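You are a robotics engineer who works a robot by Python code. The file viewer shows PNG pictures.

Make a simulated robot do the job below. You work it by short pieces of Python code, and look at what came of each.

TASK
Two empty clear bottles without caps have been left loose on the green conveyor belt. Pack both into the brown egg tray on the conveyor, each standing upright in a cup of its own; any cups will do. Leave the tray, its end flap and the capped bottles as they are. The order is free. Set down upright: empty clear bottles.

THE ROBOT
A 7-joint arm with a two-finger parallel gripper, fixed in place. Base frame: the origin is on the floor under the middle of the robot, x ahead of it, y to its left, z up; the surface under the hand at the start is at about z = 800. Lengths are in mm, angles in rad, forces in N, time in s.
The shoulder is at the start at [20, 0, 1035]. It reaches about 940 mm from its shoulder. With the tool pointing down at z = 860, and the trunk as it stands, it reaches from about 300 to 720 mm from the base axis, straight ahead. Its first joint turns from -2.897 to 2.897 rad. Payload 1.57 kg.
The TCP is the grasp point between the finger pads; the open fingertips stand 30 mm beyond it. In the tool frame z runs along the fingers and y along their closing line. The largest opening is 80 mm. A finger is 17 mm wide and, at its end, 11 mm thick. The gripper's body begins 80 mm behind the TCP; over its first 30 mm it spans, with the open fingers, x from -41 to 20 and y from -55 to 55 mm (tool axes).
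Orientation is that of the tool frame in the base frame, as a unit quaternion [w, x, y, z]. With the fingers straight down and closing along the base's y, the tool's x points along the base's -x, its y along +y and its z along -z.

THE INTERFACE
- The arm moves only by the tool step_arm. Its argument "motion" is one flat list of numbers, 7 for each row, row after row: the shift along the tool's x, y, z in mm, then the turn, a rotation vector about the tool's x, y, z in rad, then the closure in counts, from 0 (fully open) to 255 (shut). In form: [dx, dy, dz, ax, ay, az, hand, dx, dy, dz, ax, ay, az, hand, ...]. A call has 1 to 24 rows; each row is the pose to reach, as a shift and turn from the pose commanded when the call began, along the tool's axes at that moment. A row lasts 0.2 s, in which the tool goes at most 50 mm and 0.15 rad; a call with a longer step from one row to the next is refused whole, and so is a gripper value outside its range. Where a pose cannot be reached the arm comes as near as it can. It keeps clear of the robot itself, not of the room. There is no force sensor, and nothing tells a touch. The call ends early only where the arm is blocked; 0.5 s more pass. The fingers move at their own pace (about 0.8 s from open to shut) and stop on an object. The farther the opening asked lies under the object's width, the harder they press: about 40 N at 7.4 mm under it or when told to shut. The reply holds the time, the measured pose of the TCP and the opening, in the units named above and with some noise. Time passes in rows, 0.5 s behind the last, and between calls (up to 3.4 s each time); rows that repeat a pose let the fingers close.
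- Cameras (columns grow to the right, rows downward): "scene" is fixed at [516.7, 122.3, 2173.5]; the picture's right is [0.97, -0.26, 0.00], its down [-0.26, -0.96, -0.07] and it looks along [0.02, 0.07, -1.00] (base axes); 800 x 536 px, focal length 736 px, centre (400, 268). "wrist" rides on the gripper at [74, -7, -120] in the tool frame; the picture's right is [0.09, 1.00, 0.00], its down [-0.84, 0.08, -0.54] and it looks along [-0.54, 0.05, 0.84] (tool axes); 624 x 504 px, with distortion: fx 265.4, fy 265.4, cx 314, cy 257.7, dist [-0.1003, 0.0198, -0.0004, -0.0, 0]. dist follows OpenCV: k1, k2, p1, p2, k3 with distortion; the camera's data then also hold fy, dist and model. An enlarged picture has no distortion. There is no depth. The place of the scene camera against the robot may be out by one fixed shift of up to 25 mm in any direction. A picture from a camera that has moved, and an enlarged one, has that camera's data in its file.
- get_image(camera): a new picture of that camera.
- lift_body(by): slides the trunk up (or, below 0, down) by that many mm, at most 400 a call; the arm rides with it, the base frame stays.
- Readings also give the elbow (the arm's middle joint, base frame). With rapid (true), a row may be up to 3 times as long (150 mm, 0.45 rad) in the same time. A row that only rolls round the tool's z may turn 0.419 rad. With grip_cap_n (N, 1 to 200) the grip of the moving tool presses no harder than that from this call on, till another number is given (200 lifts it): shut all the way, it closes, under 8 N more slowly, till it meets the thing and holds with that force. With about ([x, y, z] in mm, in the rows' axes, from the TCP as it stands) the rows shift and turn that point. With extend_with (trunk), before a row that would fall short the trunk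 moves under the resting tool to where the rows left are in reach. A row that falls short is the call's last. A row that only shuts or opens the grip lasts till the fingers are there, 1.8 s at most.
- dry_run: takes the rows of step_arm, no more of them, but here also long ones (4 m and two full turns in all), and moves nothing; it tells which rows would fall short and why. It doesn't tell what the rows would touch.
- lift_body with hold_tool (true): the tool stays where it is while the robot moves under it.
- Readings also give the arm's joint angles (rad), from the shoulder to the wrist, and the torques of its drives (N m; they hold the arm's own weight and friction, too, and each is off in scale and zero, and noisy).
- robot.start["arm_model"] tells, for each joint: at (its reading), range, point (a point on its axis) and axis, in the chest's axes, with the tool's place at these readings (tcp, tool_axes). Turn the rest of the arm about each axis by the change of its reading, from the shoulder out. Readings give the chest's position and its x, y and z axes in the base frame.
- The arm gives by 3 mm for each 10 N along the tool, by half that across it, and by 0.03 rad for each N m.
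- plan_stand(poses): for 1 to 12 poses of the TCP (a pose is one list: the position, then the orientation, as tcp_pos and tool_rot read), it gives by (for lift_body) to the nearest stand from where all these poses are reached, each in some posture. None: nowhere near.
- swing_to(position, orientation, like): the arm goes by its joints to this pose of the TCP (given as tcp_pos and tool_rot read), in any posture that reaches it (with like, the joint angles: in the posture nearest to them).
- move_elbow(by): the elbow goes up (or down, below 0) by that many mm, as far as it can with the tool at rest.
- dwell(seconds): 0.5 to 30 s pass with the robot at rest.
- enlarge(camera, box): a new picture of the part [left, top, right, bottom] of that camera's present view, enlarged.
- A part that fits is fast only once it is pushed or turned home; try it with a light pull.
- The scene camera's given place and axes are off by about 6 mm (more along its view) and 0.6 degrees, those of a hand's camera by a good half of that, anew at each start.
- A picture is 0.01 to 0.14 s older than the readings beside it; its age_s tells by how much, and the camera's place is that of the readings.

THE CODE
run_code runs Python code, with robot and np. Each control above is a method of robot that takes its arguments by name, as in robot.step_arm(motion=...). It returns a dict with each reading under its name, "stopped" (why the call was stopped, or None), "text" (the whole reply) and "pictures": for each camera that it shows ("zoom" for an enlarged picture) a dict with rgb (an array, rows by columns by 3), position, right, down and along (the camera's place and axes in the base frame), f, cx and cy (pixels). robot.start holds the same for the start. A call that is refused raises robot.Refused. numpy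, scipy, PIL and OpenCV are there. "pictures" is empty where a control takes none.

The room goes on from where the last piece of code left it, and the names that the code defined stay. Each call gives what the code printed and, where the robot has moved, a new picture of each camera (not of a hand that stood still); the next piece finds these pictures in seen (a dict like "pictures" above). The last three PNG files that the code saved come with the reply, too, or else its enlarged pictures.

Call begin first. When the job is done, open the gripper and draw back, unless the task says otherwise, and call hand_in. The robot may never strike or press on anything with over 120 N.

Request:
begin()

```text
The code runs in /workdir/runs/start0.
clock: 0.0
tcp_pos: [453.9, 74.0, 1093.0]
tool_rot: [0.0, 0.0, 1.0, 0.0]
width: 80.1
joint angles: [-0.18, 0.164, -0.01, 1.696, 0.002, 1.281, 0.169]
joint torques: [0.33, -11.26, -0.28, -6.18, -0.01, 0.07, -0.02]
elbow: [112.4, 16.7, 1384.1]
trunk travel left (down, up): [-50.0, 65.0]
chest position: [-0.8, 0.4, 1035.4]
chest axes: [[1.0, 0.0, 0.0], [0.0, 1.0, 0.0], [0.0, 0.0, 1.0]]
at 0 s; pictures: scene, wrist
```

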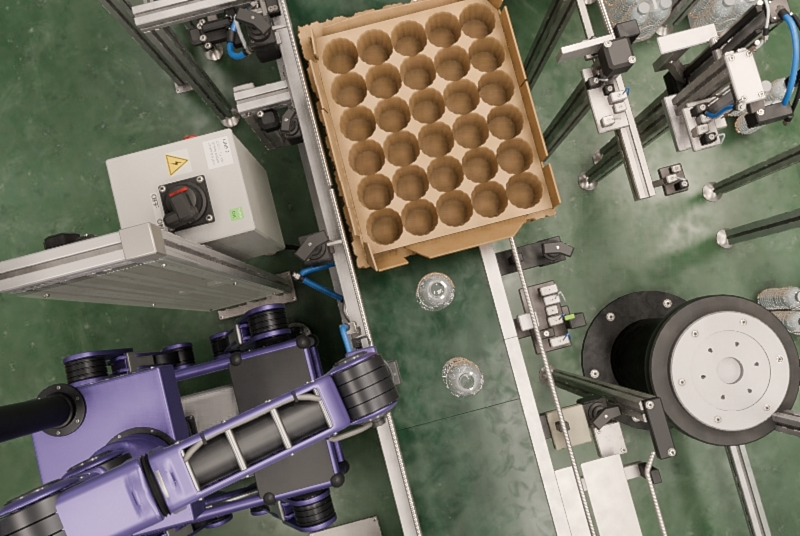

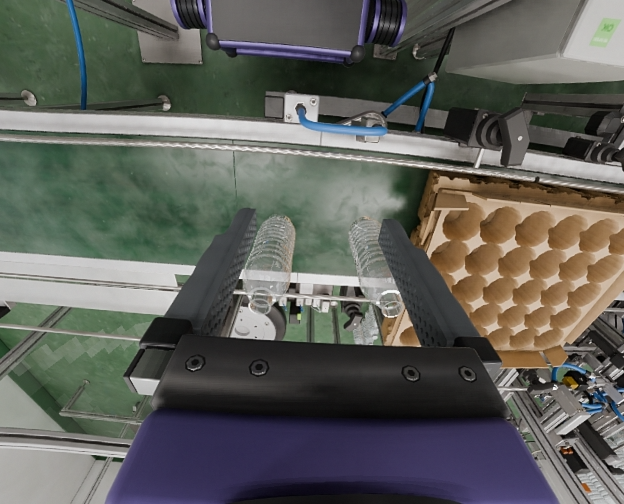

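```python
print(robot.start.keys())
print(robot.start['arm_model'])
for k,v in robot.start['pictures'].items():
    print(k,{a:b for a,b in v.items() if a!='rgb'})
r=robot.enlarge(camera='scene',box=[380,240,530,420])
r=robot.enlarge(camera='scene',box=[280,0,580,290])
r=robot.enlarge(camera='wrist',box=[220,190,430,340])
```

```text
dict_keys(['stopped', 'text', 'clock', 'tcp_pos', 'tool_rot', 'width', 'joint angles', 'joint torques', 'elbow', 'trunk travel left (down, up)', 'chest position', 'chest axes', 'pictures', 'arm_model'])
{'at': [-0.18012, 0.16441, -0.011, 1.69681, 0.00175, 1.2802, 0.1686], 'range': [[-2.86234, 2.86234], [-1.46608, 2.05949], [-2.56563, 2.56563], [0.03491, 2.56563], [-2.86234, 2.86234], [-2.00713, 2.00713], [-3.00197, 3.00197]], 'point': [[20.0, 0.0, -150.0], [20.0, 0.0, 0.0], [37.4, 3.2, 106.5], [113.0, 16.5, 349.2], [228.9, 36.3, 351.7], [453.7, 74.6, 283.5], [453.7, 74.6, 213.5]], 'axis': [[0.0, 0.0, -1.0], [-0.1791, 0.9838, 0.0], [0.1611, 0.0293, 0.9865], [-0.1683, 0.9857, -0.0018], [0.9445, 0.1608, -0.2864], [-0.1678, 0.9858, -0.0001], [0.0001, -0.0001, -1.0]], 'slides': [False, False, False, False, False, False, False], 'tcp': [453.8, 74.6, 58.5], 'tool_axes': [[-1.0, 0.0, -0.0001], [0.0, 1.0, -0.0001], [0.0001, -0.0001, -1.0]]}
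scene {'position': array([ 516.7,  122.3, 2173.5]), 'right': array([ 0.9661, -0.2581,  0.    ]), 'down': array([-0.2575, -0.9638, -0.0699]), 'along': array([ 0.018 ,  0.0675, -0.9976]), 'f': 736.3, 'cx': 400.0, 'cy': 268.0, 'age_s': 0.072}
wrist {'position': array([ 379.8,   67. , 1214.4]), 'right': array([-0.0919,  0.9958, -0.0011]), 'down': array([0.8368, 0.0778, 0.542 ]), 'along': array([ 0.5398,  0.049 , -0.8403]), 'f': 265.4, 'cx': 314.0, 'cy': 257.7, 'fy': 265.4, 'dist': array([-0.1003,  0.0198, -0.0004, -0.    ,  0.    ]), 'model': 'radial', 'age_s': 0.048}
at 0 s; pictures: 002_zoom.png, 003_zoom.png, 004_zoom.png
```

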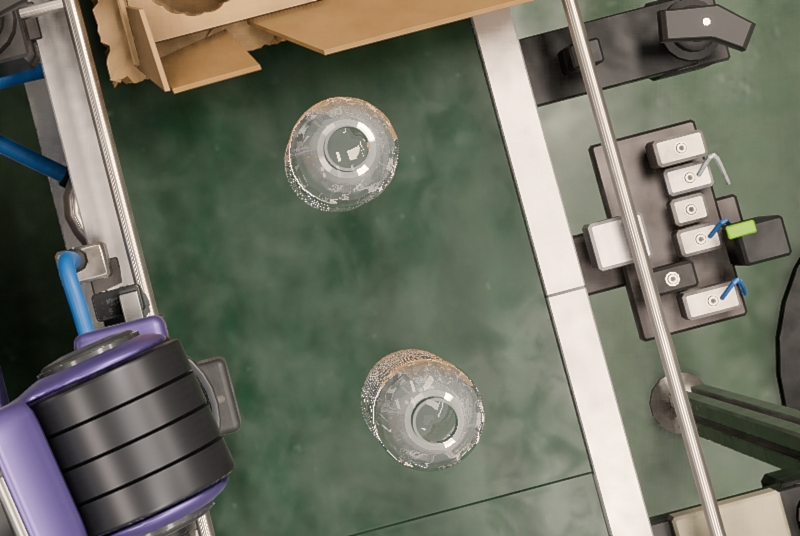

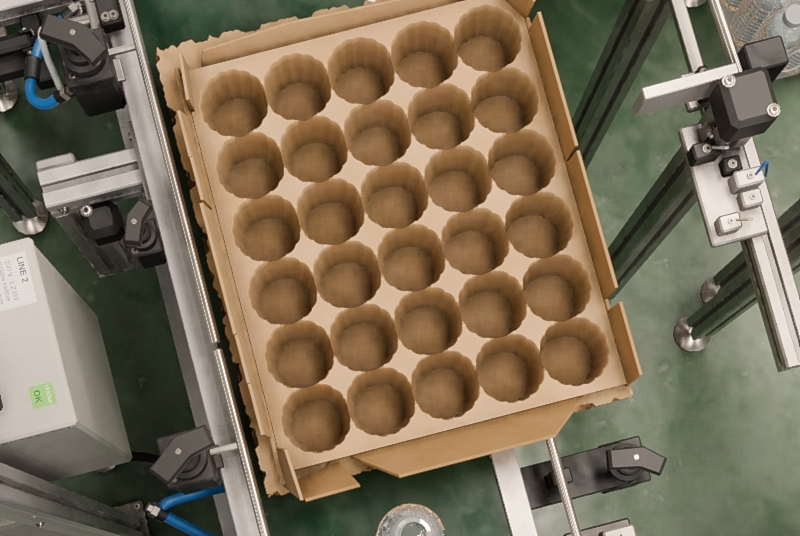

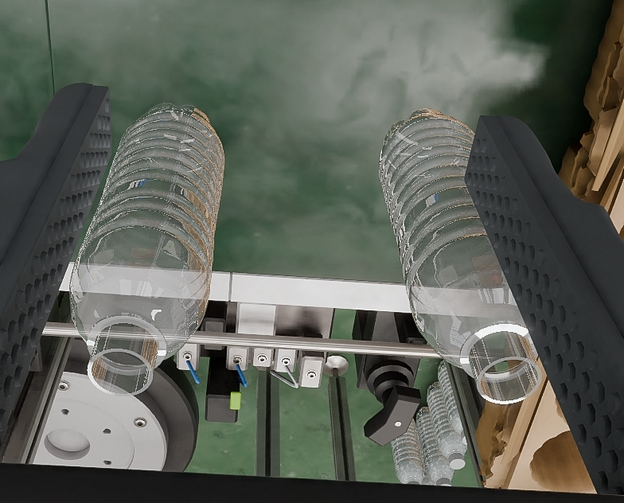

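```python
import cv2
from PIL import Image
from scipy.spatial.transform import Rotation as Rot
np.set_printoptions(precision=3,suppress=True)
def ray(p,u,v):
    if 'dist' in p and p.get('dist') is not None and np.any(p['dist']):
        K=np.array([[p['f'],0,p['cx']],[0,p.get('fy',p['f']),p['cy']],[0,0,1]])
        x,y=cv2.undistortPoints(np.array([[[u,v]]],float),K,np.array(p['dist'],float))[0,0]
    else:
        x=(u-p['cx'])/p['f'];y=(v-p['cy'])/p.get('fy',p['f'])
    d=np.array(p['along'])+x*np.array(p['right'])+y*np.array(p['down'])
    return np.array(p['position'],float),d/np.linalg.norm(d)
def atz(p,u,v,z):
    o,d=ray(p,u,v);return o+d*(z-o[2])/d[2]
def tri(rs):
    A=np.zeros((3,3));b=np.zeros(3)
    for o,d in rs:
        M=np.eye(3)-np.outer(d,d);A+=M;b+=M@o
    X=np.linalg.solve(A,b)
    return X,[float(np.linalg.norm(np.cross(X-o,d))) for o,d in rs]
def proj(p,X):
    X=np.atleast_2d(X)-p['position']
    c=np.stack([X@p['right'],X@p['down'],X@p['along']],1)
    x=c[:,0]/c[:,2];y=c[:,1]/c[:,2]
    if 'dist' in p and p.get('dist') is not None:
        k=p['dist'];r2=x*x+y*y
        s=1+k[0]*r2+k[1]*r2*r2+k[4]*r2**3
        x,y=x*s+2*k[2]*x*y+k[3]*(r2+2*x*x),y*s+k[2]*(r2+2*y*y)+2*k[3]*x*y
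    return np.stack([p['cx']+p['f']*x,p['cy']+p.get('fy',p['f'])*y],1)
zs=robot.enlarge(camera='scene',box=[380,240,530,420])['pictures']['zoom']
zt=robot.enlarge(camera='scene',box=[280,0,580,290])['pictures']['zoom']
zw=robot.enlarge(camera='wrist',box=[220,190,430,340])['pictures']['zoom']
print({a:b for a,b in zw.items() if a!='rgb'})
print(tri([ray(zs,435,420),ray(zw,120,374)]))
print(tri([ray(zs,348,148),ray(zw,508,380)]))
S0=robot.start['pictures']['scene'];W0=robot.start['pictures']['wrist']
for u,v in [(315,418),(381,401),(446,384),(511,368),(575,352),(233,103),(487,38)]:
    print(atz(zt,u,v,860))
print(atz(zw,170,135,800),atz(zw,430,140,800))
zw2=robot.enlarge(camera='wrist',box=[400,150,624,380])['pictures']['zoom']
```

```text
{'position': array([ 379.8,   67. , 1214.4]), 'right': array([-0.092,  0.996, -0.001]), 'down': array([0.837, 0.078, 0.542]), 'along': array([ 0.54 ,  0.049, -0.84 ]), 'f': 767.9, 'cx': 278.2, 'cy': 229.2, 'age_s': 0.048}
(array([595.148,  12.516, 992.586]), [11.846594360914008, 11.846594360914025])
(array([ 581.4  ,  162.42 , 1001.422]), [11.038665094472753, 11.03866509447279])
[532.052 291.318 860.   ]
[598.312 290.835 860.   ]
[663.749 290.602 860.   ]
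[729.039 289.421 860.   ]
[793.496 288.49  860.   ]
[534.174 614.797 860.   ]
[793.955 613.602 860.   ]
[585.528  20.901 800.   ] [574.474 175.62  800.   ]
at 0 s; pictures: 006_zoom.png, 007_zoom.png, 008_zoom.png
```

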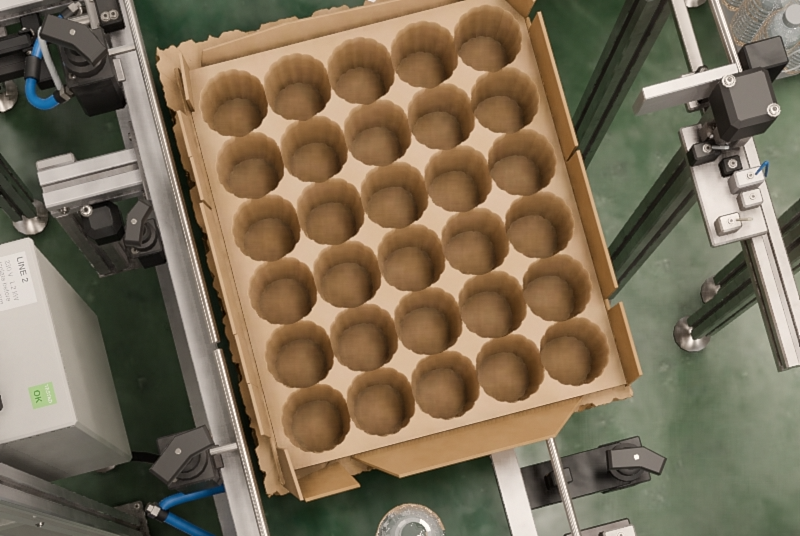

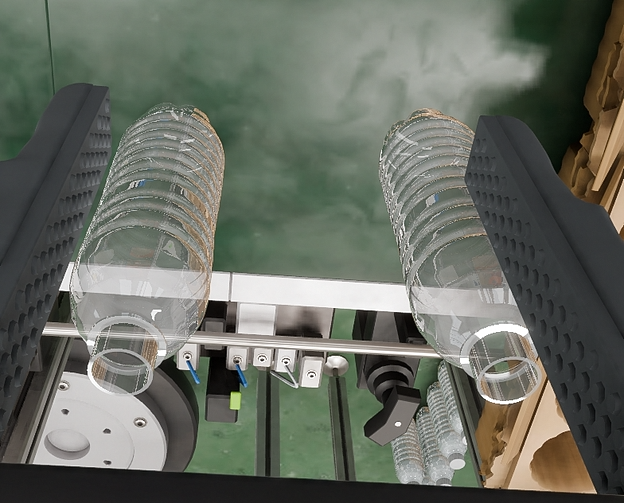

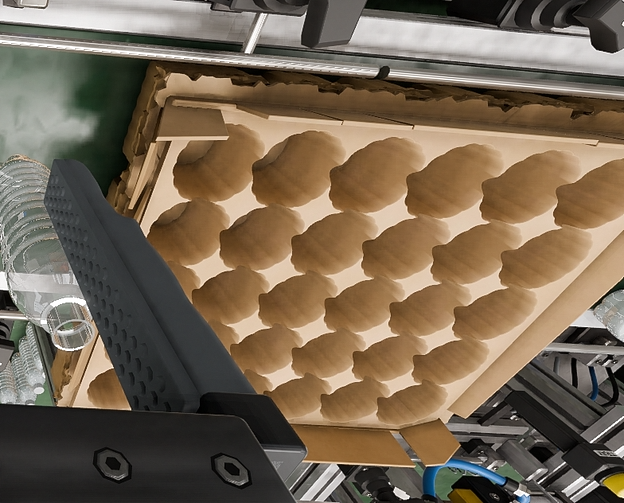

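```python
def q2R(q): return Rot.from_quat([q[1],q[2],q[3],q[0]]).as_matrix()
def R2q(R):
    q=Rot.from_matrix(R).as_quat();return [q[3],q[0],q[1],q[2]]
RD=q2R([0,0,1,0])
def Rz(a): return Rot.from_rotvec([0,0,a]).as_matrix()
def Ry(a): return Rot.from_rotvec([0,a,0]).as_matrix()
def Rx(a): return Rot.from_rotvec([a,0,0]).as_matrix()
cmd={'p':np.array(robot.start['tcp_pos'],float),'R':RD.copy(),'g':0}
def rows_to(p,R,g,step=30,astep=0.1,hold=0):
    p=np.array(p,float)
    d=cmd['R'].T@(p-cmd['p']);rv=Rot.from_matrix(cmd['R'].T@R).as_rotvec()
    n=int(max(1,np.ceil(np.linalg.norm(d)/step),np.ceil(np.linalg.norm(rv)/astep)))
    rows=[]
    for i in range(1,n+1):
        s=i/n
        rows+=list(d*s)+list(rv*s)+[g]
    for i in range(hold): rows+=list(d)+list(rv)+[g]
    return [float(x) for x in rows]
def show(r):
    print('t',r['clock'],'pos',r['tcp_pos'],'rot',r['tool_rot'],'w',r['width'],'stopped',r['stopped'])
    print('  q',r['joint angles'],'tau',r['joint torques'])
def move(p,R=None,g=None,step=30,astep=0.1,hold=0,**kw):
    global last
    R=cmd['R'] if R is None else R; g=cmd['g'] if g is None else g
    rows=rows_to(p,R,g,step,astep,hold)
    r=robot.step_arm(motion=rows,**kw)
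    cmd.update(p=np.array(p,float),R=R.copy(),g=g)
    last=r;show(r)
    if r['stopped']: print(r['text'])
    return r
def dry(p,R=None):
    R=cmd['R'] if R is None else R
    r=robot.dry_run(motion=rows_to(p,R,cmd['g'],50,0.15));print(r['text'])
def pic(c='wrist'): return robot.get_image(camera=c)['pictures'][c]
def zoom(box,c='wrist'): return robot.enlarge(camera=c,box=[int(b) for b in box])['pictures']['zoom']
for P in [[600,90,1100],[600,270,1100],[530,270,1150],[600,340,1100]]:
    dry(P)
    print(robot.plan_stand(poses=[P+[0,0,1,0]])['text'])
```

```text
every row is in reach
by: 0.0
every row is in reach
by: None
every row is in reach
by: 0.0
would fall short: row 7 (row 7: the arm is stretched; short by 24.0 mm and 0.0 rad; the last pose is in reach with the trunk moved by 50.0 mm; with extend_with the robot looks for a place from which the rows are in reach)
by: None
at 0 s; pictures: scene, wrist
```

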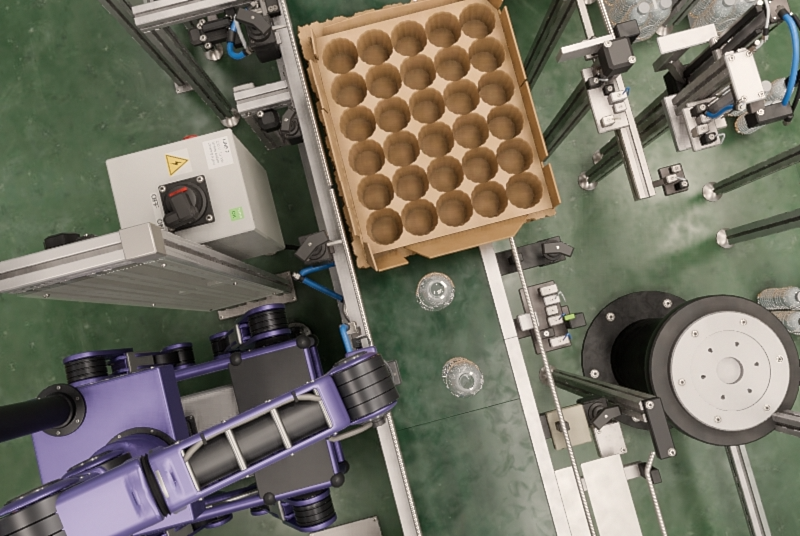

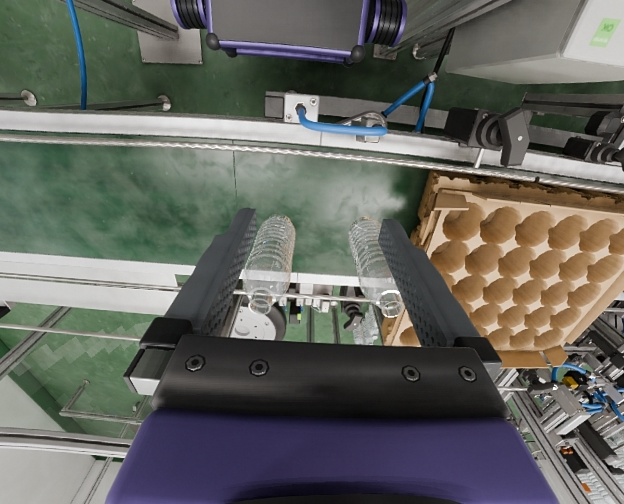

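```python
r=robot.lift_body(by=60);show(r);print(r['text'])
cmd['p']=cmd['p']+[0,0,60]
r=move([600,90,1110])
V={}
V['a']=pic()
V['az']=zoom([150,60,480,330])
```

```text
t 1.3 pos [454.0, 74.8, 1152.6] rot [0.0, 0.0, 1.0, 0.0] w 80.1 stopped None
  q [-0.175, 0.166, -0.005, 1.698, 0.0, 1.279, 0.169] tau [-0.42, -11.41, 0.08, -5.6, -0.06, 0.05, -0.03]
clock: 1.3
tcp_pos: [454.0, 74.8, 1152.6]
tool_rot: [0.0, 0.0, 1.0, 0.0]
width: 80.1
joint angles: [-0.175, 0.166, -0.005, 1.698, 0.0, 1.279, 0.169]
joint torques: [-0.42, -11.41, 0.08, -5.6, -0.06, 0.05, -0.03]
elbow: [112.1, 16.4, 1448.0]
trunk travel left (down, up): [-110.0, 5.0]
chest position: [-0.7, -0.2, 1095.5]
chest axes: [[1.0, 0.0, 0.0], [0.0, 1.0, 0.0], [0.0, 0.0, 1.0]]
t 2.9 pos [600.3, 91.1, 1109.0] rot [-0.001, 0.0, 1.0, 0.0] w 80.1 stopped None
  q [-0.159, 0.616, -0.007, 1.152, 0.003, 1.377, 0.152] tau [0.39, -17.58, 0.09, -5.61, -0.08, 0.0, -0.06]
at 3 s; pictures: scene, wrist, 021_zoom.png
```

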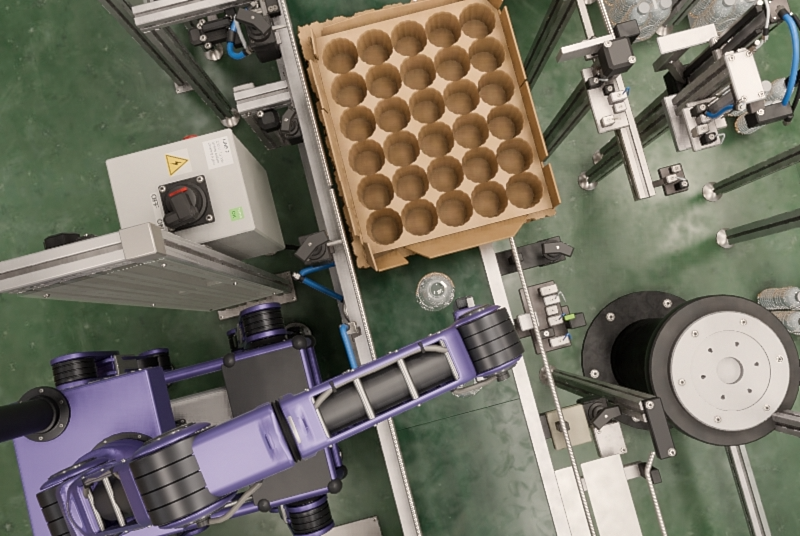

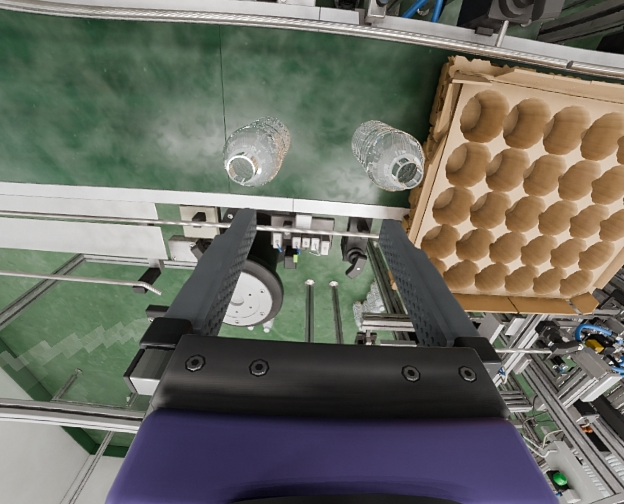

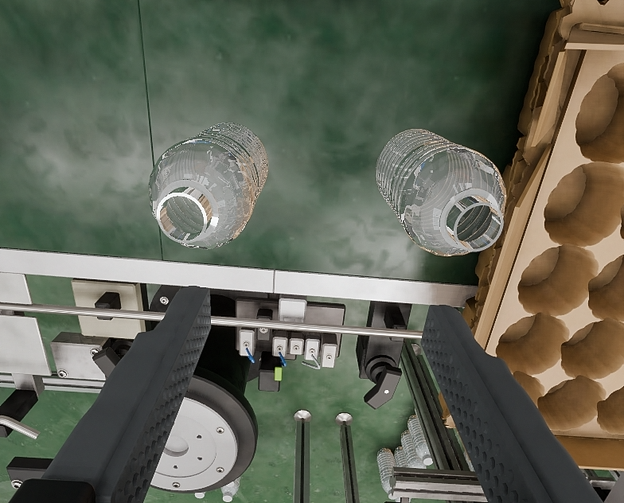

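```python
V['aA']=zoom([205,110,305,195])
V['aB']=zoom([340,110,440,195])
V['aT']=zoom([400,50,624,260])
```

```text
at 3 s; pictures: 023_zoom.png, 024_zoom.png, 025_zoom.png
```

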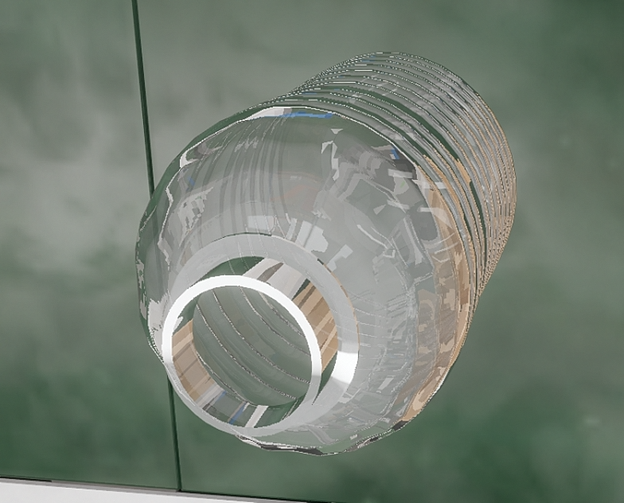

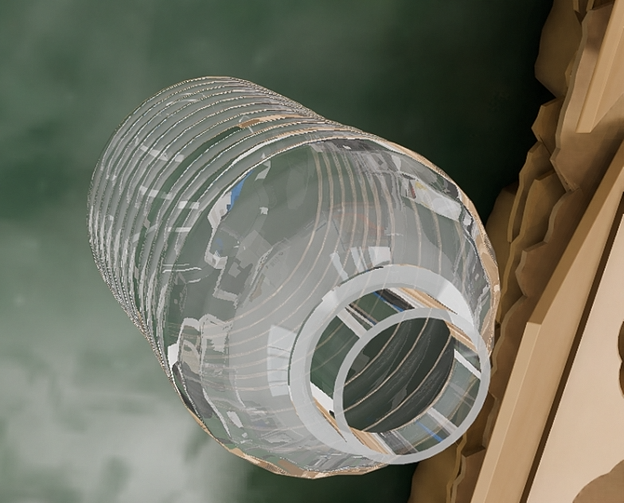

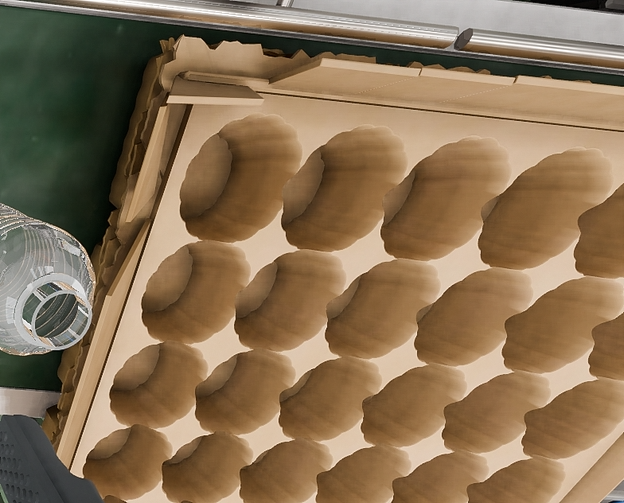

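```python
rA=[ray(zw,120,374),ray(V['aA'],242,355)]
rB=[ray(zw,508,380),ray(V['aB'],412,386)]
print(tri(rA),tri(rB))
r=move([590,290,1110])
V['b']=pic()
V['bT']=zoom([215,50,475,260])
```

```text
(array([589.495,  25.338, 998.551]), [0.27195195633784847, 0.27195195633779473]) (array([581.034, 174.278, 995.967]), [0.4611590978700138, 0.46115909786997655])
t 4.8 pos [588.0, 289.2, 1111.0] rot [0.0, 0.0, 1.0, -0.001] w 80.1 stopped None
  q [-0.463, 0.82, 0.024, 0.794, -0.019, 1.529, 0.48] tau [0.15, -19.94, 0.26, -5.5, 0.01, 0.0, -0.1]
at 5 s; pictures: scene, wrist, 028_zoom.png
```

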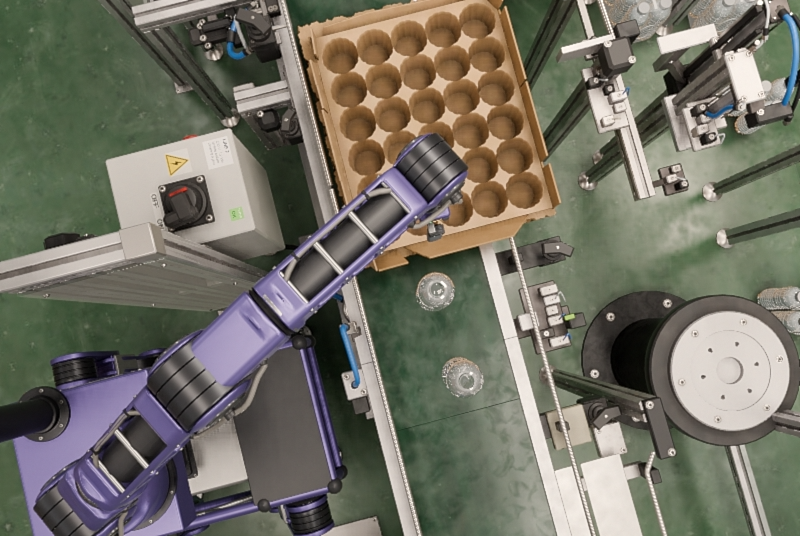

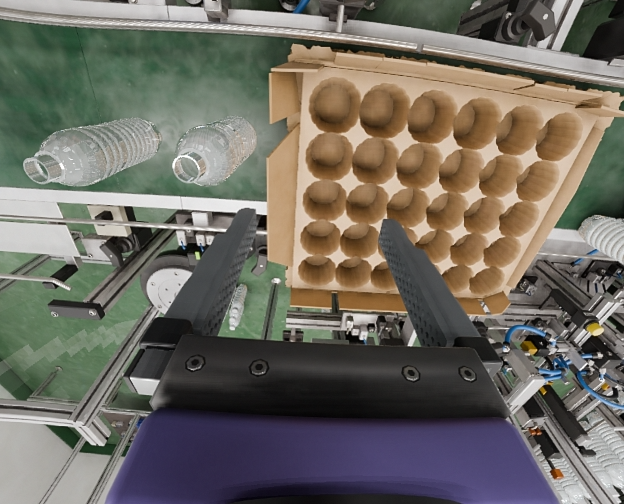

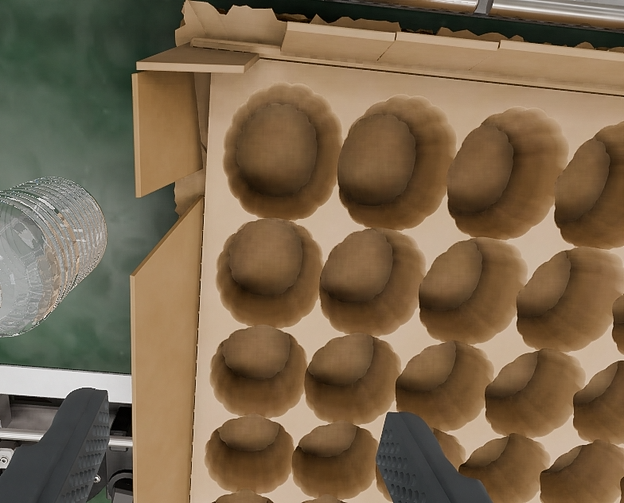

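```python
V['bC']=zoom([285,65,425,190])
V['bB']=zoom([160,105,270,195])
V['bA']=zoom([10,90,170,210])
```

```text
at 5 s; pictures: 030_zoom.png, 031_zoom.png, 032_zoom.png
```

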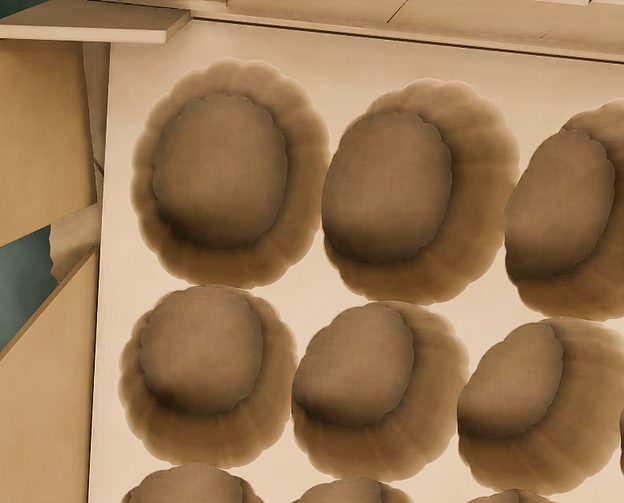

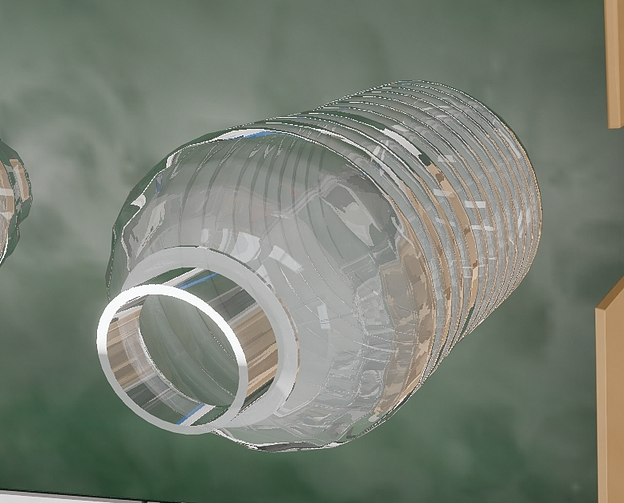

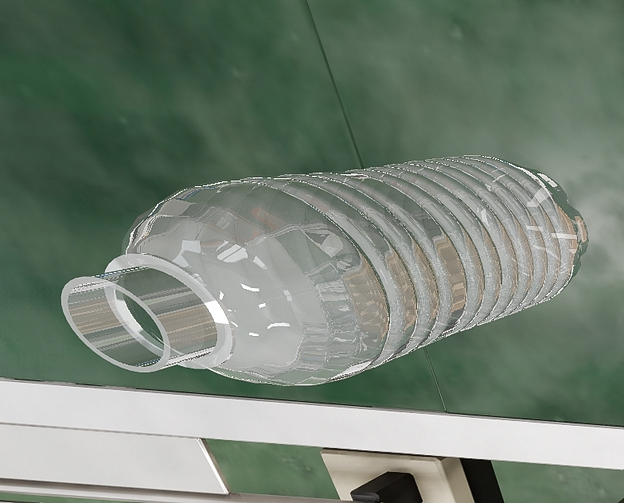

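```python
rA.append(ray(V['bA'],116,324));rB.append(ray(V['bB'],172,359))
print(tri(rA),tri(rB))
for n,a,b in [('00',(240,178),(230,173)),('01',(345,189),(420,191)),('10',(196,292),(208,377)),('11',(291,300),(381,391))]:
    print(n,tri([ray(V['aT'],*a),ray(V['bC'],*b)]))
# corner of the top plate / flap
print('flap corner',tri([ray(V['aT'],168,97),ray(V['bT'],136,64)]))
print('flap corner2',tri([ray(V['aT'],262,99),ray(V['bT'],244,67)]))
print('plate corner',tri([ray(V['aT'],190,105),ray(V['bT'],211,73)]))
print('endflap',tri([ray(V['aT'],108,268),ray(V['bT'],131,275)]))
def circ(c,r,n=72):
    t=np.linspace(0,2*np.pi,n);return np.array(c)+np.stack([r*np.cos(t),r*np.sin(t),0*t],1)
def overlay(p,curves,name,sc=1):
    im=np.ascontiguousarray(p['rgb'].copy())
    if sc!=1: im=cv2.resize(im,None,fx=sc,fy=sc,interpolation=cv2.INTER_CUBIC)
    for X,col in curves:
        uv=(proj(p,X))*sc
        cv2.polylines(im,[np.round(uv*16).astype(np.int32)],False,col,1,cv2.LINE_AA,4)
    Image.fromarray(im).save(name)
A=tri(rA)[0];B=tri(rB)[0]
def bottle(c):
    return [(circ(c,13),(255,0,0)),(circ(c-[0,0,17],16),(0,0,255)),(circ(c-[0,0,55],29),(255,255,0)),(circ([c[0],c[1],810],29),(255,0,255))]
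overlay(V['bA'],bottle(A),'o1.png');overlay(V['bB'],bottle(B),'o2.png');overlay(zw,bottle(A)+bottle(B),'o3.png')
```

```text
(array([590.926,  25.028, 996.375]), [0.479935149715894, 0.9445323740929874, 0.5816799468187749]) (array([581.888, 174.825, 994.871]), [0.44874199043480345, 0.763966148294436, 0.4875450217797651])
00 (array([524.406, 310.713, 852.062]), [0.32068092065564746, 0.3206809206555724])
01 (array([523.916, 375.472, 852.431]), [0.10552954469999758, 0.10552954470012528])
10 (array([589.36 , 311.277, 853.408]), [0.5808585913570055, 0.5808585913570473])
11 (array([588.699, 376.677, 851.964]), [0.5411313650219406, 0.5411313650220836])
flap corner (array([494.733, 234.738, 892.691]), [0.5313410683397485, 0.531341068339558])
flap corner2 (array([490.678, 285.194, 886.206]), [0.660442380632775, 0.6604423806327665])
plate corner (array([492.7  , 268.145, 848.915]), [0.2850223711464467, 0.28502237114632223])
endflap (array([581.321, 231.715, 896.765]), [7.716230617811566, 7.716230617811702])
at 5 s; pictures: o1.png, o2.png, o3.png
```

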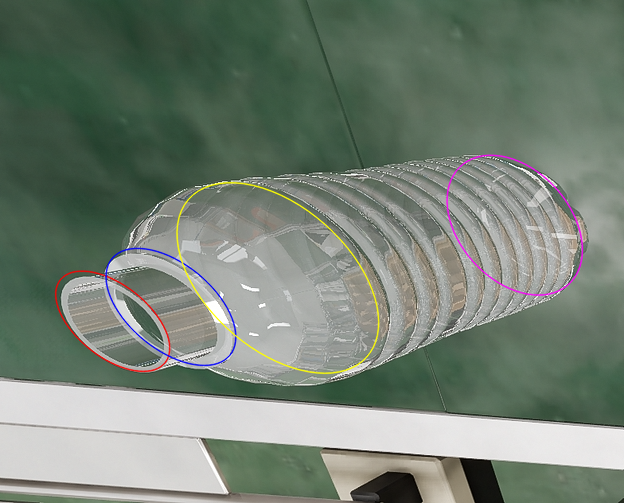

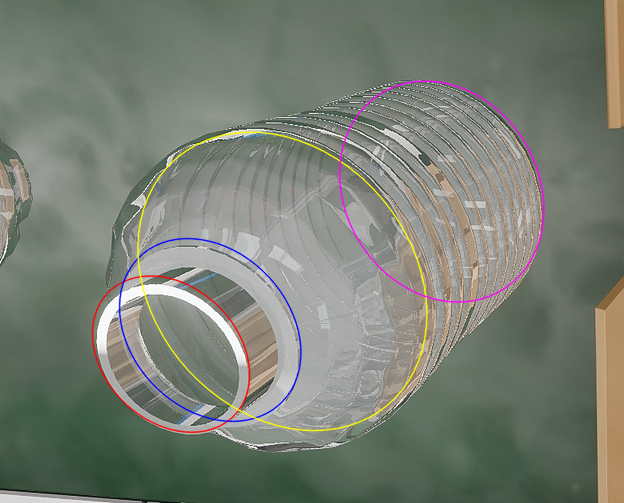

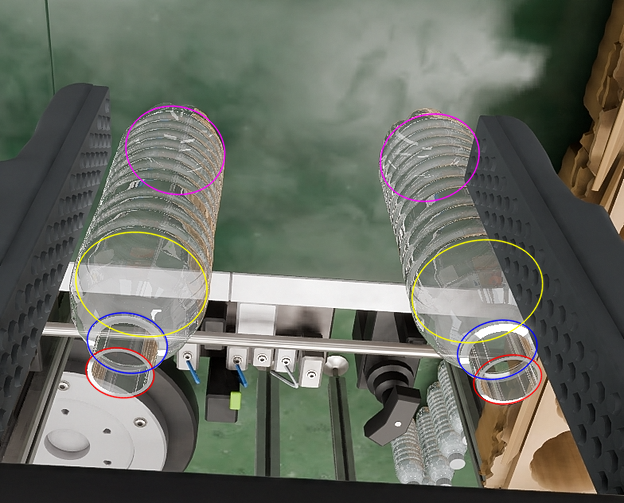

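```python
for z in [785,790,795,800,805]:
    print(z,atz(V['aA'],135,0,z),atz(V['aA'],179,488,z),'|',atz(V['bA'],307,0,z),atz(V['bA'],446,410,z))
from scipy.optimize import least_squares
def fitcirc(obs,x0):
    def f(x):
        out=[]
        for p,pts in obs:
            for u,v in pts:
                X=atz(p,u,v,x[2]);out.append(np.hypot(X[0]-x[0],X[1]-x[1])-x[3])
        return out
    s=least_squares(f,x0);return s.x,np.array(s.fun)
print('floor00',fitcirc([(V['bC'],[(153,175),(288,170),(225,95),(215,249),(175,112),(270,225),(170,228),(272,115)]),(V['aT'],[(232,155),(226,185),(212,203),(194,213),(226,138)])],[524,311,805,24]))
print('floor10',fitcirc([(V['bC'],[(141,355),(263,345),(205,287),(200,414),(245,398),(160,398)]),(V['aT'],[(193,262),(187,287),(172,303),(156,313)])],[589,311,805,24]))
print('rim00',fitcirc([(V['bC'],[(131,178),(330,160),(240,59),(222,288),(157,92),(305,92),(155,258),(298,255)]),(V['aT'],[(180,198),(301,155),(255,114),(225,242)])],[524,311,852,32]))
print('rim10',fitcirc([(V['bC'],[(119,385),(298,365),(210,286),(205,467),(143,310),(278,308),(140,440),(272,438)]),(V['aT'],[(141,305),(250,275),(210,241),(182,344)])],[589,311,852,32]))
print('rim01',fitcirc([(V['bC'],[(321,210),(520,170),(435,78),(405,305),(355,112),(500,105),(345,282),(485,268)]),(V['aT'],[(282,208),(407,165),(365,126),(325,251)])],[524,376,852,32]))
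print('side wall',tri([ray(V['aT'],420,68),ray(V['bT'],396,33)]),tri([ray(V['aT'],321,58),ray(V['bT'],287,23)]))
```

```text
785 [557.494 -51.029 785.   ] [690.562 -50.311 785.   ] | [512.62  -54.208 785.   ] [691.687 -53.252 785.   ]
790 [557.147 -49.526 790.   ] [688.72  -48.816 790.   ] | [512.641 -50.412 790.   ] [689.697 -49.467 790.   ]
795 [556.799 -48.023 795.   ] [686.879 -47.32  795.   ] | [512.662 -46.616 795.   ] [687.707 -45.682 795.   ]
800 [556.451 -46.52  800.   ] [685.038 -45.825 800.   ] | [512.683 -42.819 800.   ] [685.717 -41.896 800.   ]
805 [556.103 -45.017 805.   ] [683.196 -44.33  805.   ] | [512.704 -39.023 805.   ] [683.727 -38.111 805.   ]
floor00 (array([526.142, 311.037, 795.289,  26.166]), array([-0.089, -0.105, -1.667,  0.501,  0.029,  1.114,  1.053, -0.044,
        0.599,  0.157, -0.641, -2.171,  1.263]))
floor10 (array([591.745, 311.972, 796.573,  25.661]), array([ 0.341, -0.177, -0.58 , -0.426,  0.778,  0.071,  0.748, -0.009,
       -1.053,  0.307]))
rim00 (array([526.324, 310.567, 853.205,  33.52 ]), array([-0.561,  0.266, -0.756, -0.094,  0.667,  0.043,  0.942,  0.443,
       -0.047,  0.08 ,  0.026, -1.008]))
rim10 (array([590.899, 311.523, 852.598,  33.27 ]), array([ 0.046,  0.188, -1.718, -0.556,  0.585,  1.157,  0.639, -0.066,
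        0.652,  0.692, -0.733, -0.886]))
rim01 (array([525.72 , 375.891, 851.424,  33.798]), array([-0.482, -0.226, -0.622,  0.006,  0.633,  0.471,  0.776,  0.501,
        0.188,  0.316, -0.454, -1.109]))
side wall (array([472.102, 353.677, 889.923]), [0.5572936909471577, 0.557293690947028]) (array([473.098, 303.118, 890.633]), [0.6701104037409048, 0.6701104037409008])
at 5 s; pictures: none, as the robot has not moved
```

```python
r=move([582,175,1110])
r=move([582,175,1055],step=20,hold=1)
V['c']=pic()
V['cz']=zoom([220,130,420,290])
def tool2base(r,X):
    return np.array(r['tcp_pos'])+np.atleast_2d(X)@q2R(r['tool_rot']).T
fing=[(tool2base(r,[[8.5,s*40,-20],[8.5,s*40,30],[-8.5,s*40,30],[-8.5,s*40,-20]]),(0,255,0)) for s in (-1,1)]
overlay(V['cz'],fing+bottle(B),'o1.png',2)
```

```text
t 6.0 pos [581.6, 175.6, 1111.9] rot [0.001, 0.0, 1.0, 0.001] w 80.1 stopped None
  q [-0.295, 0.616, 0.012, 1.147, -0.005, 1.377, 0.305] tau [-0.43, -16.74, -0.15, -6.05, -0.18, 0.1, 0.0]
t 7.0 pos [580.9, 174.1, 1056.0] rot [0.0, 0.0, 1.0, 0.0] w 80.1 stopped None
  q [-0.295, 0.648, 0.012, 1.251, -0.007, 1.243, 0.307] tau [-0.12, -18.65, 0.03, -6.2, -0.14, 0.01, 0.0]
at 7 s; pictures: scene, wrist, o1.png
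```

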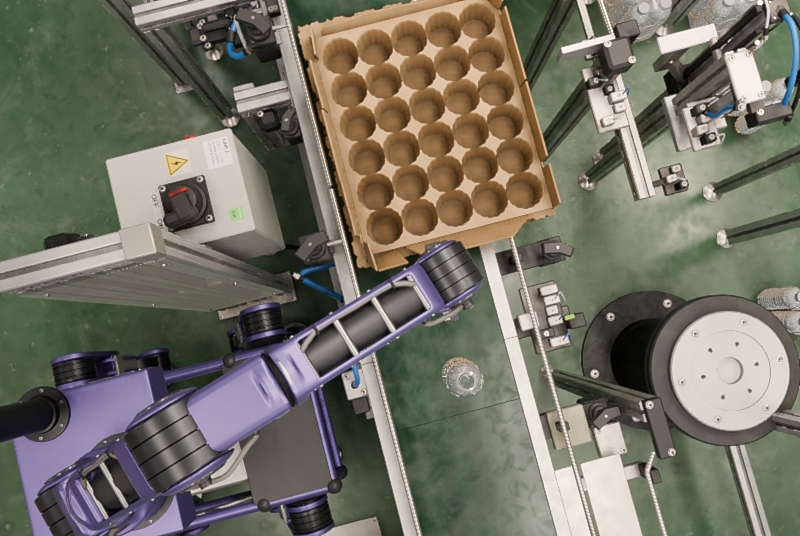

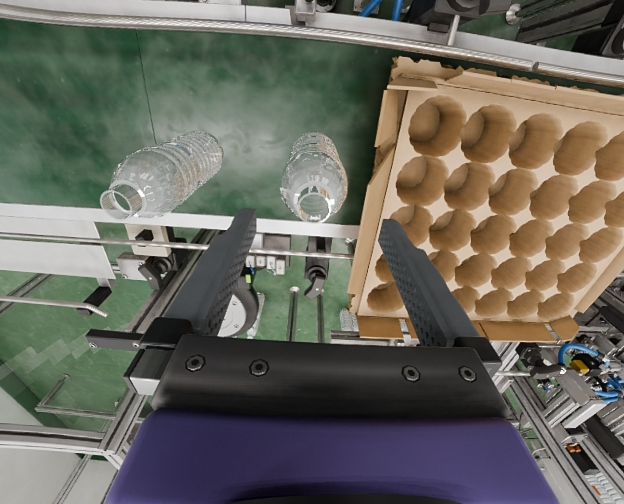

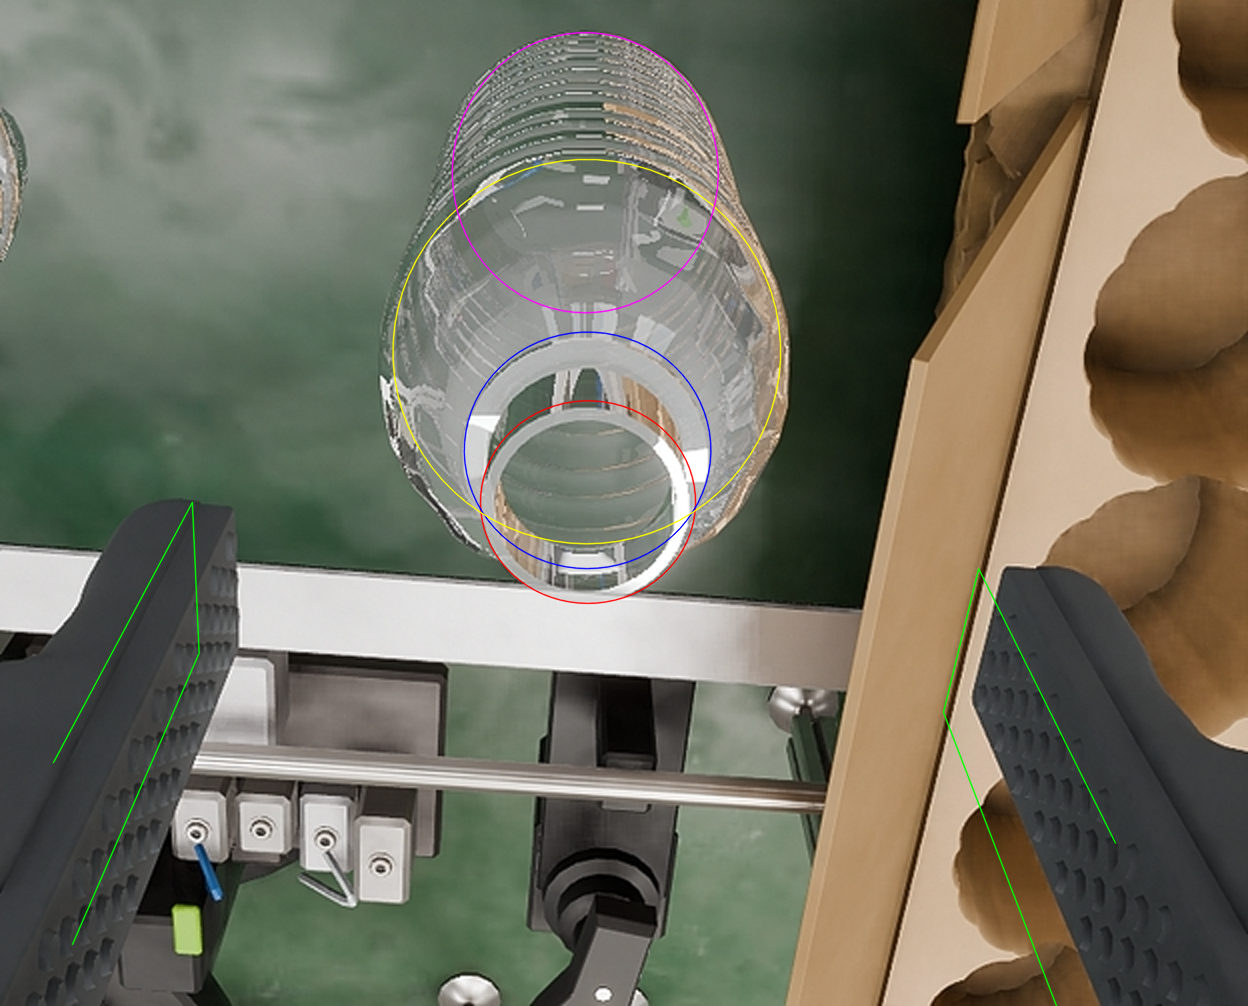

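```python
RS={}
r=move([582,175,1060],Rz(np.pi/2)@RD,astep=0.14,hold=1);RS['d']=r
V['d']=pic();V['dz']=zoom([265,120,365,240])
r=move([582,175,1060],Rz(-np.pi/2)@RD,astep=0.14,hold=1);RS['e']=r
V['e']=pic();V['ez']=zoom([265,120,365,240])
r=move([582,175,1060],RD,astep=0.14,hold=1);RS['f']=r
V['f']=pic();V['fz']=zoom([265,120,365,240])
for k in 'def': overlay(V[k+'z'],bottle(B),'o_%s.png'%k,1.5)
```

```text
t 9.8 pos [582.0, 175.7, 1060.1] rot [0.0, 0.708, -0.706, -0.001] w 80.1 stopped None
  q [-0.101, 0.667, 0.335, 1.243, -0.215, 1.267, -1.138] tau [0.26, -17.5, 1.63, -5.96, -0.06, 0.02, 0.03]
t 14.8 pos [581.6, 175.5, 1060.1] rot [0.001, 0.707, 0.707, -0.002] w 80.1 stopped None
  q [-0.487, 0.661, -0.307, 1.244, 0.194, 1.265, 1.754] tau [-0.35, -17.78, -1.61, -6.2, 0.05, 0.04, -0.06]
t 17.6 pos [581.0, 177.1, 1060.6] rot [0.001, -0.001, 1.0, 0.0] w 80.1 stopped None
  q [-0.291, 0.644, 0.019, 1.246, -0.012, 1.25, 0.307] tau [-0.38, -18.36, 0.05, -5.99, -0.17, -0.08, -0.05]
at 18 s; pictures: scene, wrist, o_d.png, o_e.png, o_f.png
```

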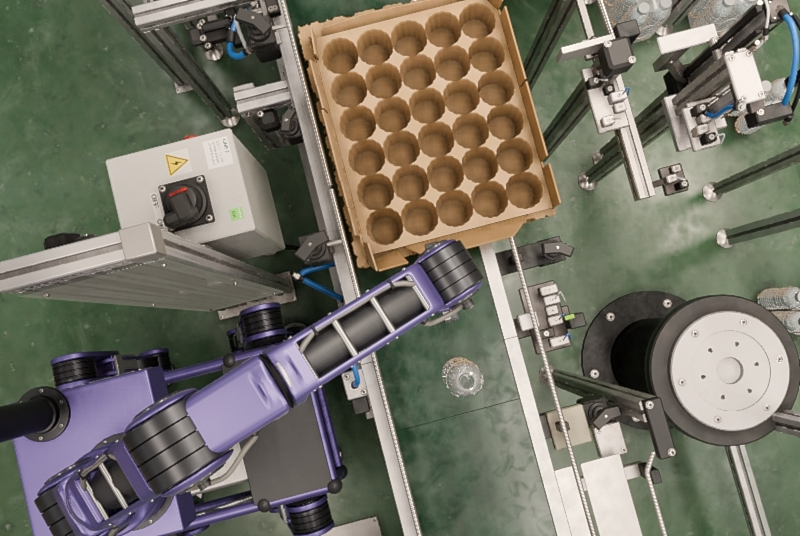

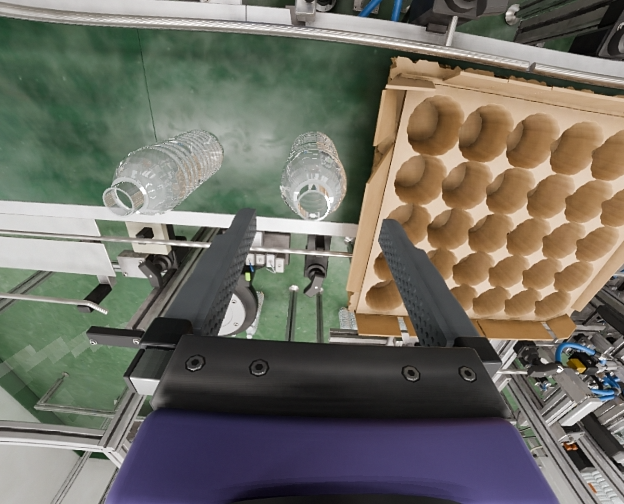

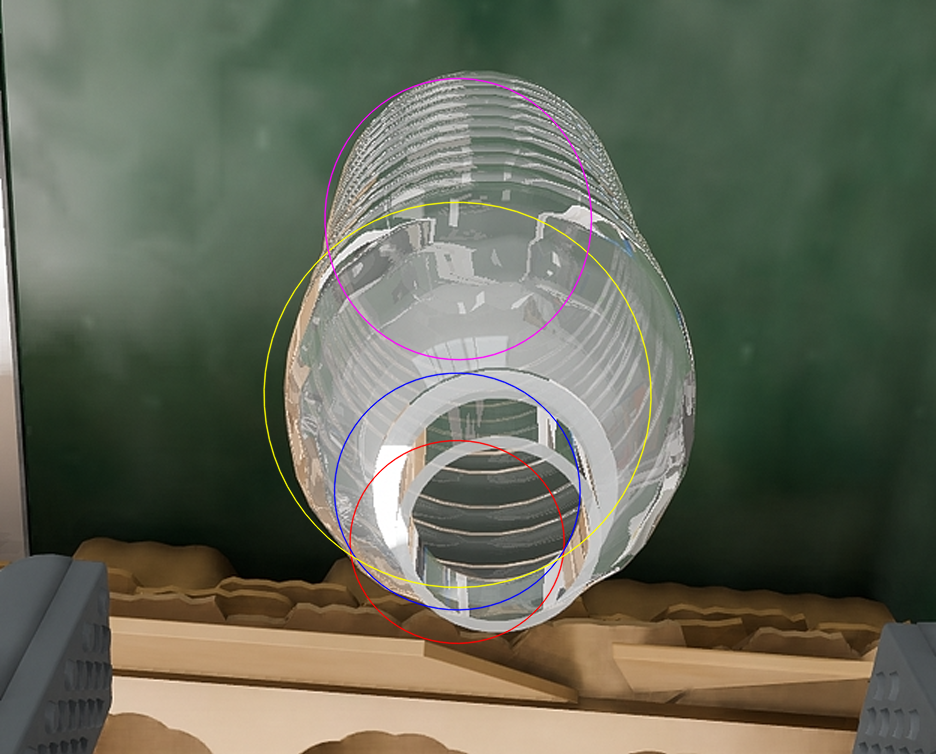

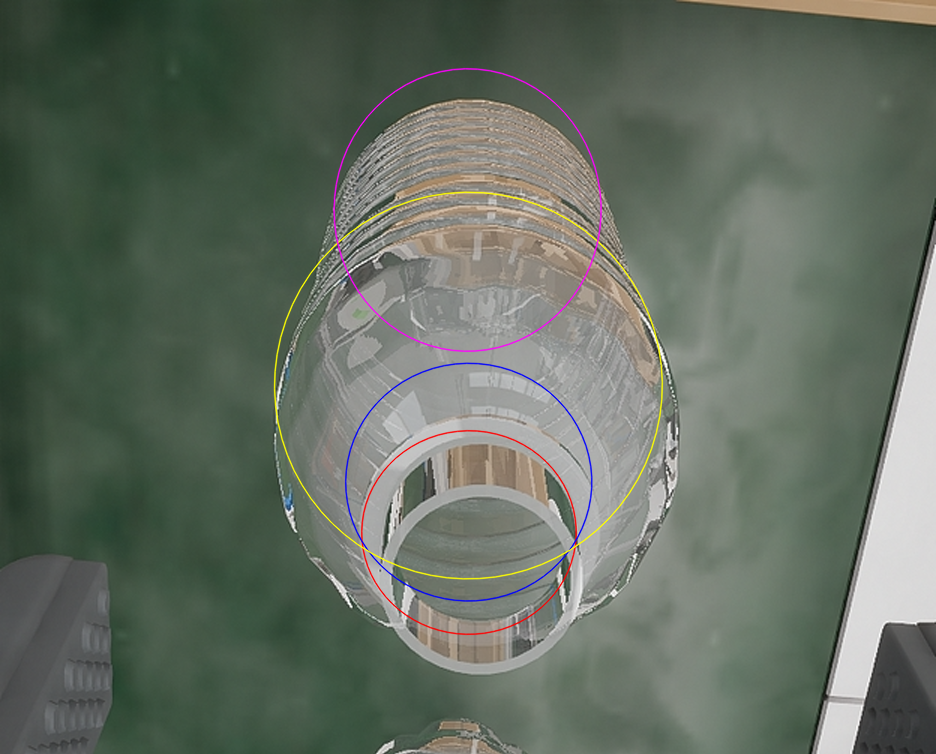

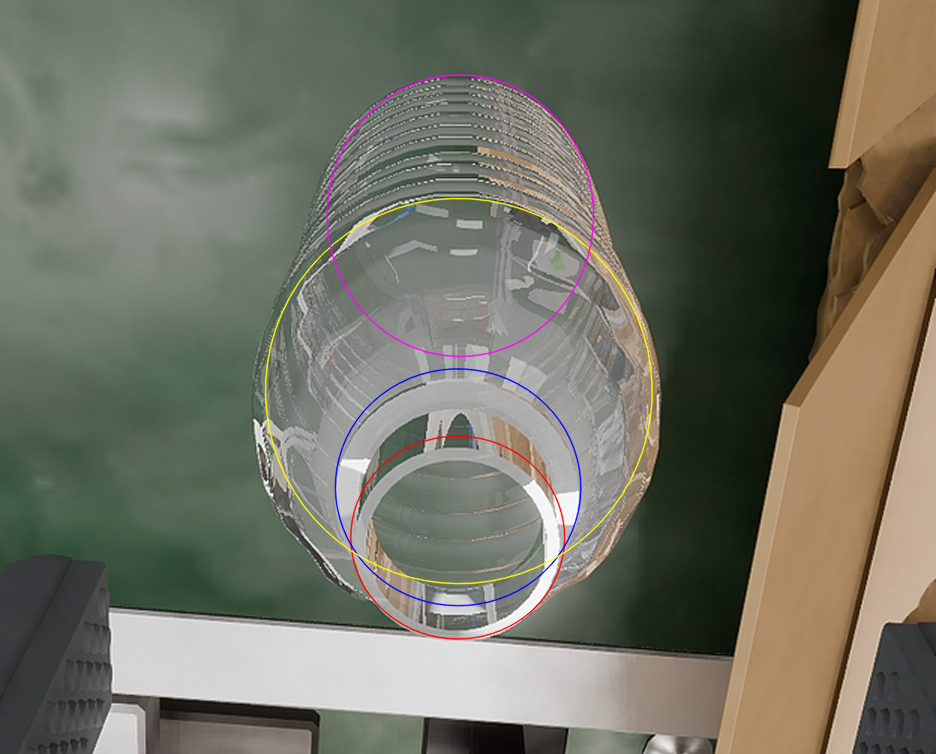

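```python
def corr(p,x):
    C=np.stack([p['right'],p['down'],p['along']],1)
    C2=C@Rot.from_rotvec(x[3:6]).as_matrix()
    q=dict(p);q['position']=np.array(p['position'])+C@x[:3]
    q['right'],q['down'],q['along']=C2.T
    return q
obsB=[(zw,508,380),(V['aB'],412,386),(V['bB'],172,359),(V['cz'],587/2,504/2),(V['dz'],498/1.5,533/1.5),(V['ez'],483/1.5,579/1.5),(V['fz'],458/1.5,543/1.5)]
obsA=[(zw,120,374),(V['aA'],242,355),(V['bA'],116,324)]
rc={'tcp_pos':[580.9,174.1,1056.0],'tool_rot':[0,0,1,0]}
def f(x):
    out=[]
    for obs,X in ((obsB,x[6:9]),(obsA,x[9:12])):
        for p,u,v in obs:
            o,d=ray(corr(p,x),u,v);out+=list(np.cross(X-o,d)/0.6)
    out+=list(x[:3]/3)+list(x[3:6]/0.005)
    return out
s=least_squares(f,np.r_[np.zeros(6),B,A],x_scale=np.r_[1,1,1,.002,.002,.002,np.ones(6)])
cx_=s.x[:6];print(s.x,np.abs(s.fun).max())
B2=s.x[6:9];A2=s.x[9:12]
bC=corr(V['bC'],cx_);aT=corr(V['aT'],cx_)
C10=fitcirc([(bC,[(119,385),(298,365),(210,286),(205,467),(143,310),(278,308),(140,440),(272,438)]),(aT,[(141,305),(250,275),(210,241),(182,344)])],[589,311,852,32])[0]
C01=fitcirc([(bC,[(321,210),(520,170),(435,78),(405,305),(355,112),(500,105),(345,282),(485,268)]),(aT,[(282,208),(407,165),(365,126),(325,251)])],[524,376,852,32])[0]
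print(C10,C01)
print('end flap',tri([ray(corr(V['bT'],cx_),131,275),ray(corr(V['cz'],cx_),913/2,360/2)]))
overlay(corr(V['cz'],cx_),fing+bottle(B2),'o1.png',2)
```

```text
[ -2.686  -1.174  -0.846   0.002  -0.004   0.002 580.426 171.111 994.604
 588.578  21.228 996.667] 0.8951956167772342
[589.359 307.64  851.757  33.303] [524.332 372.434 850.4    33.847]
end flap (array([586.575, 229.14 , 900.097]), [0.27448985671325404, 0.2744898567133264])
at 18 s; pictures: o1.png
```

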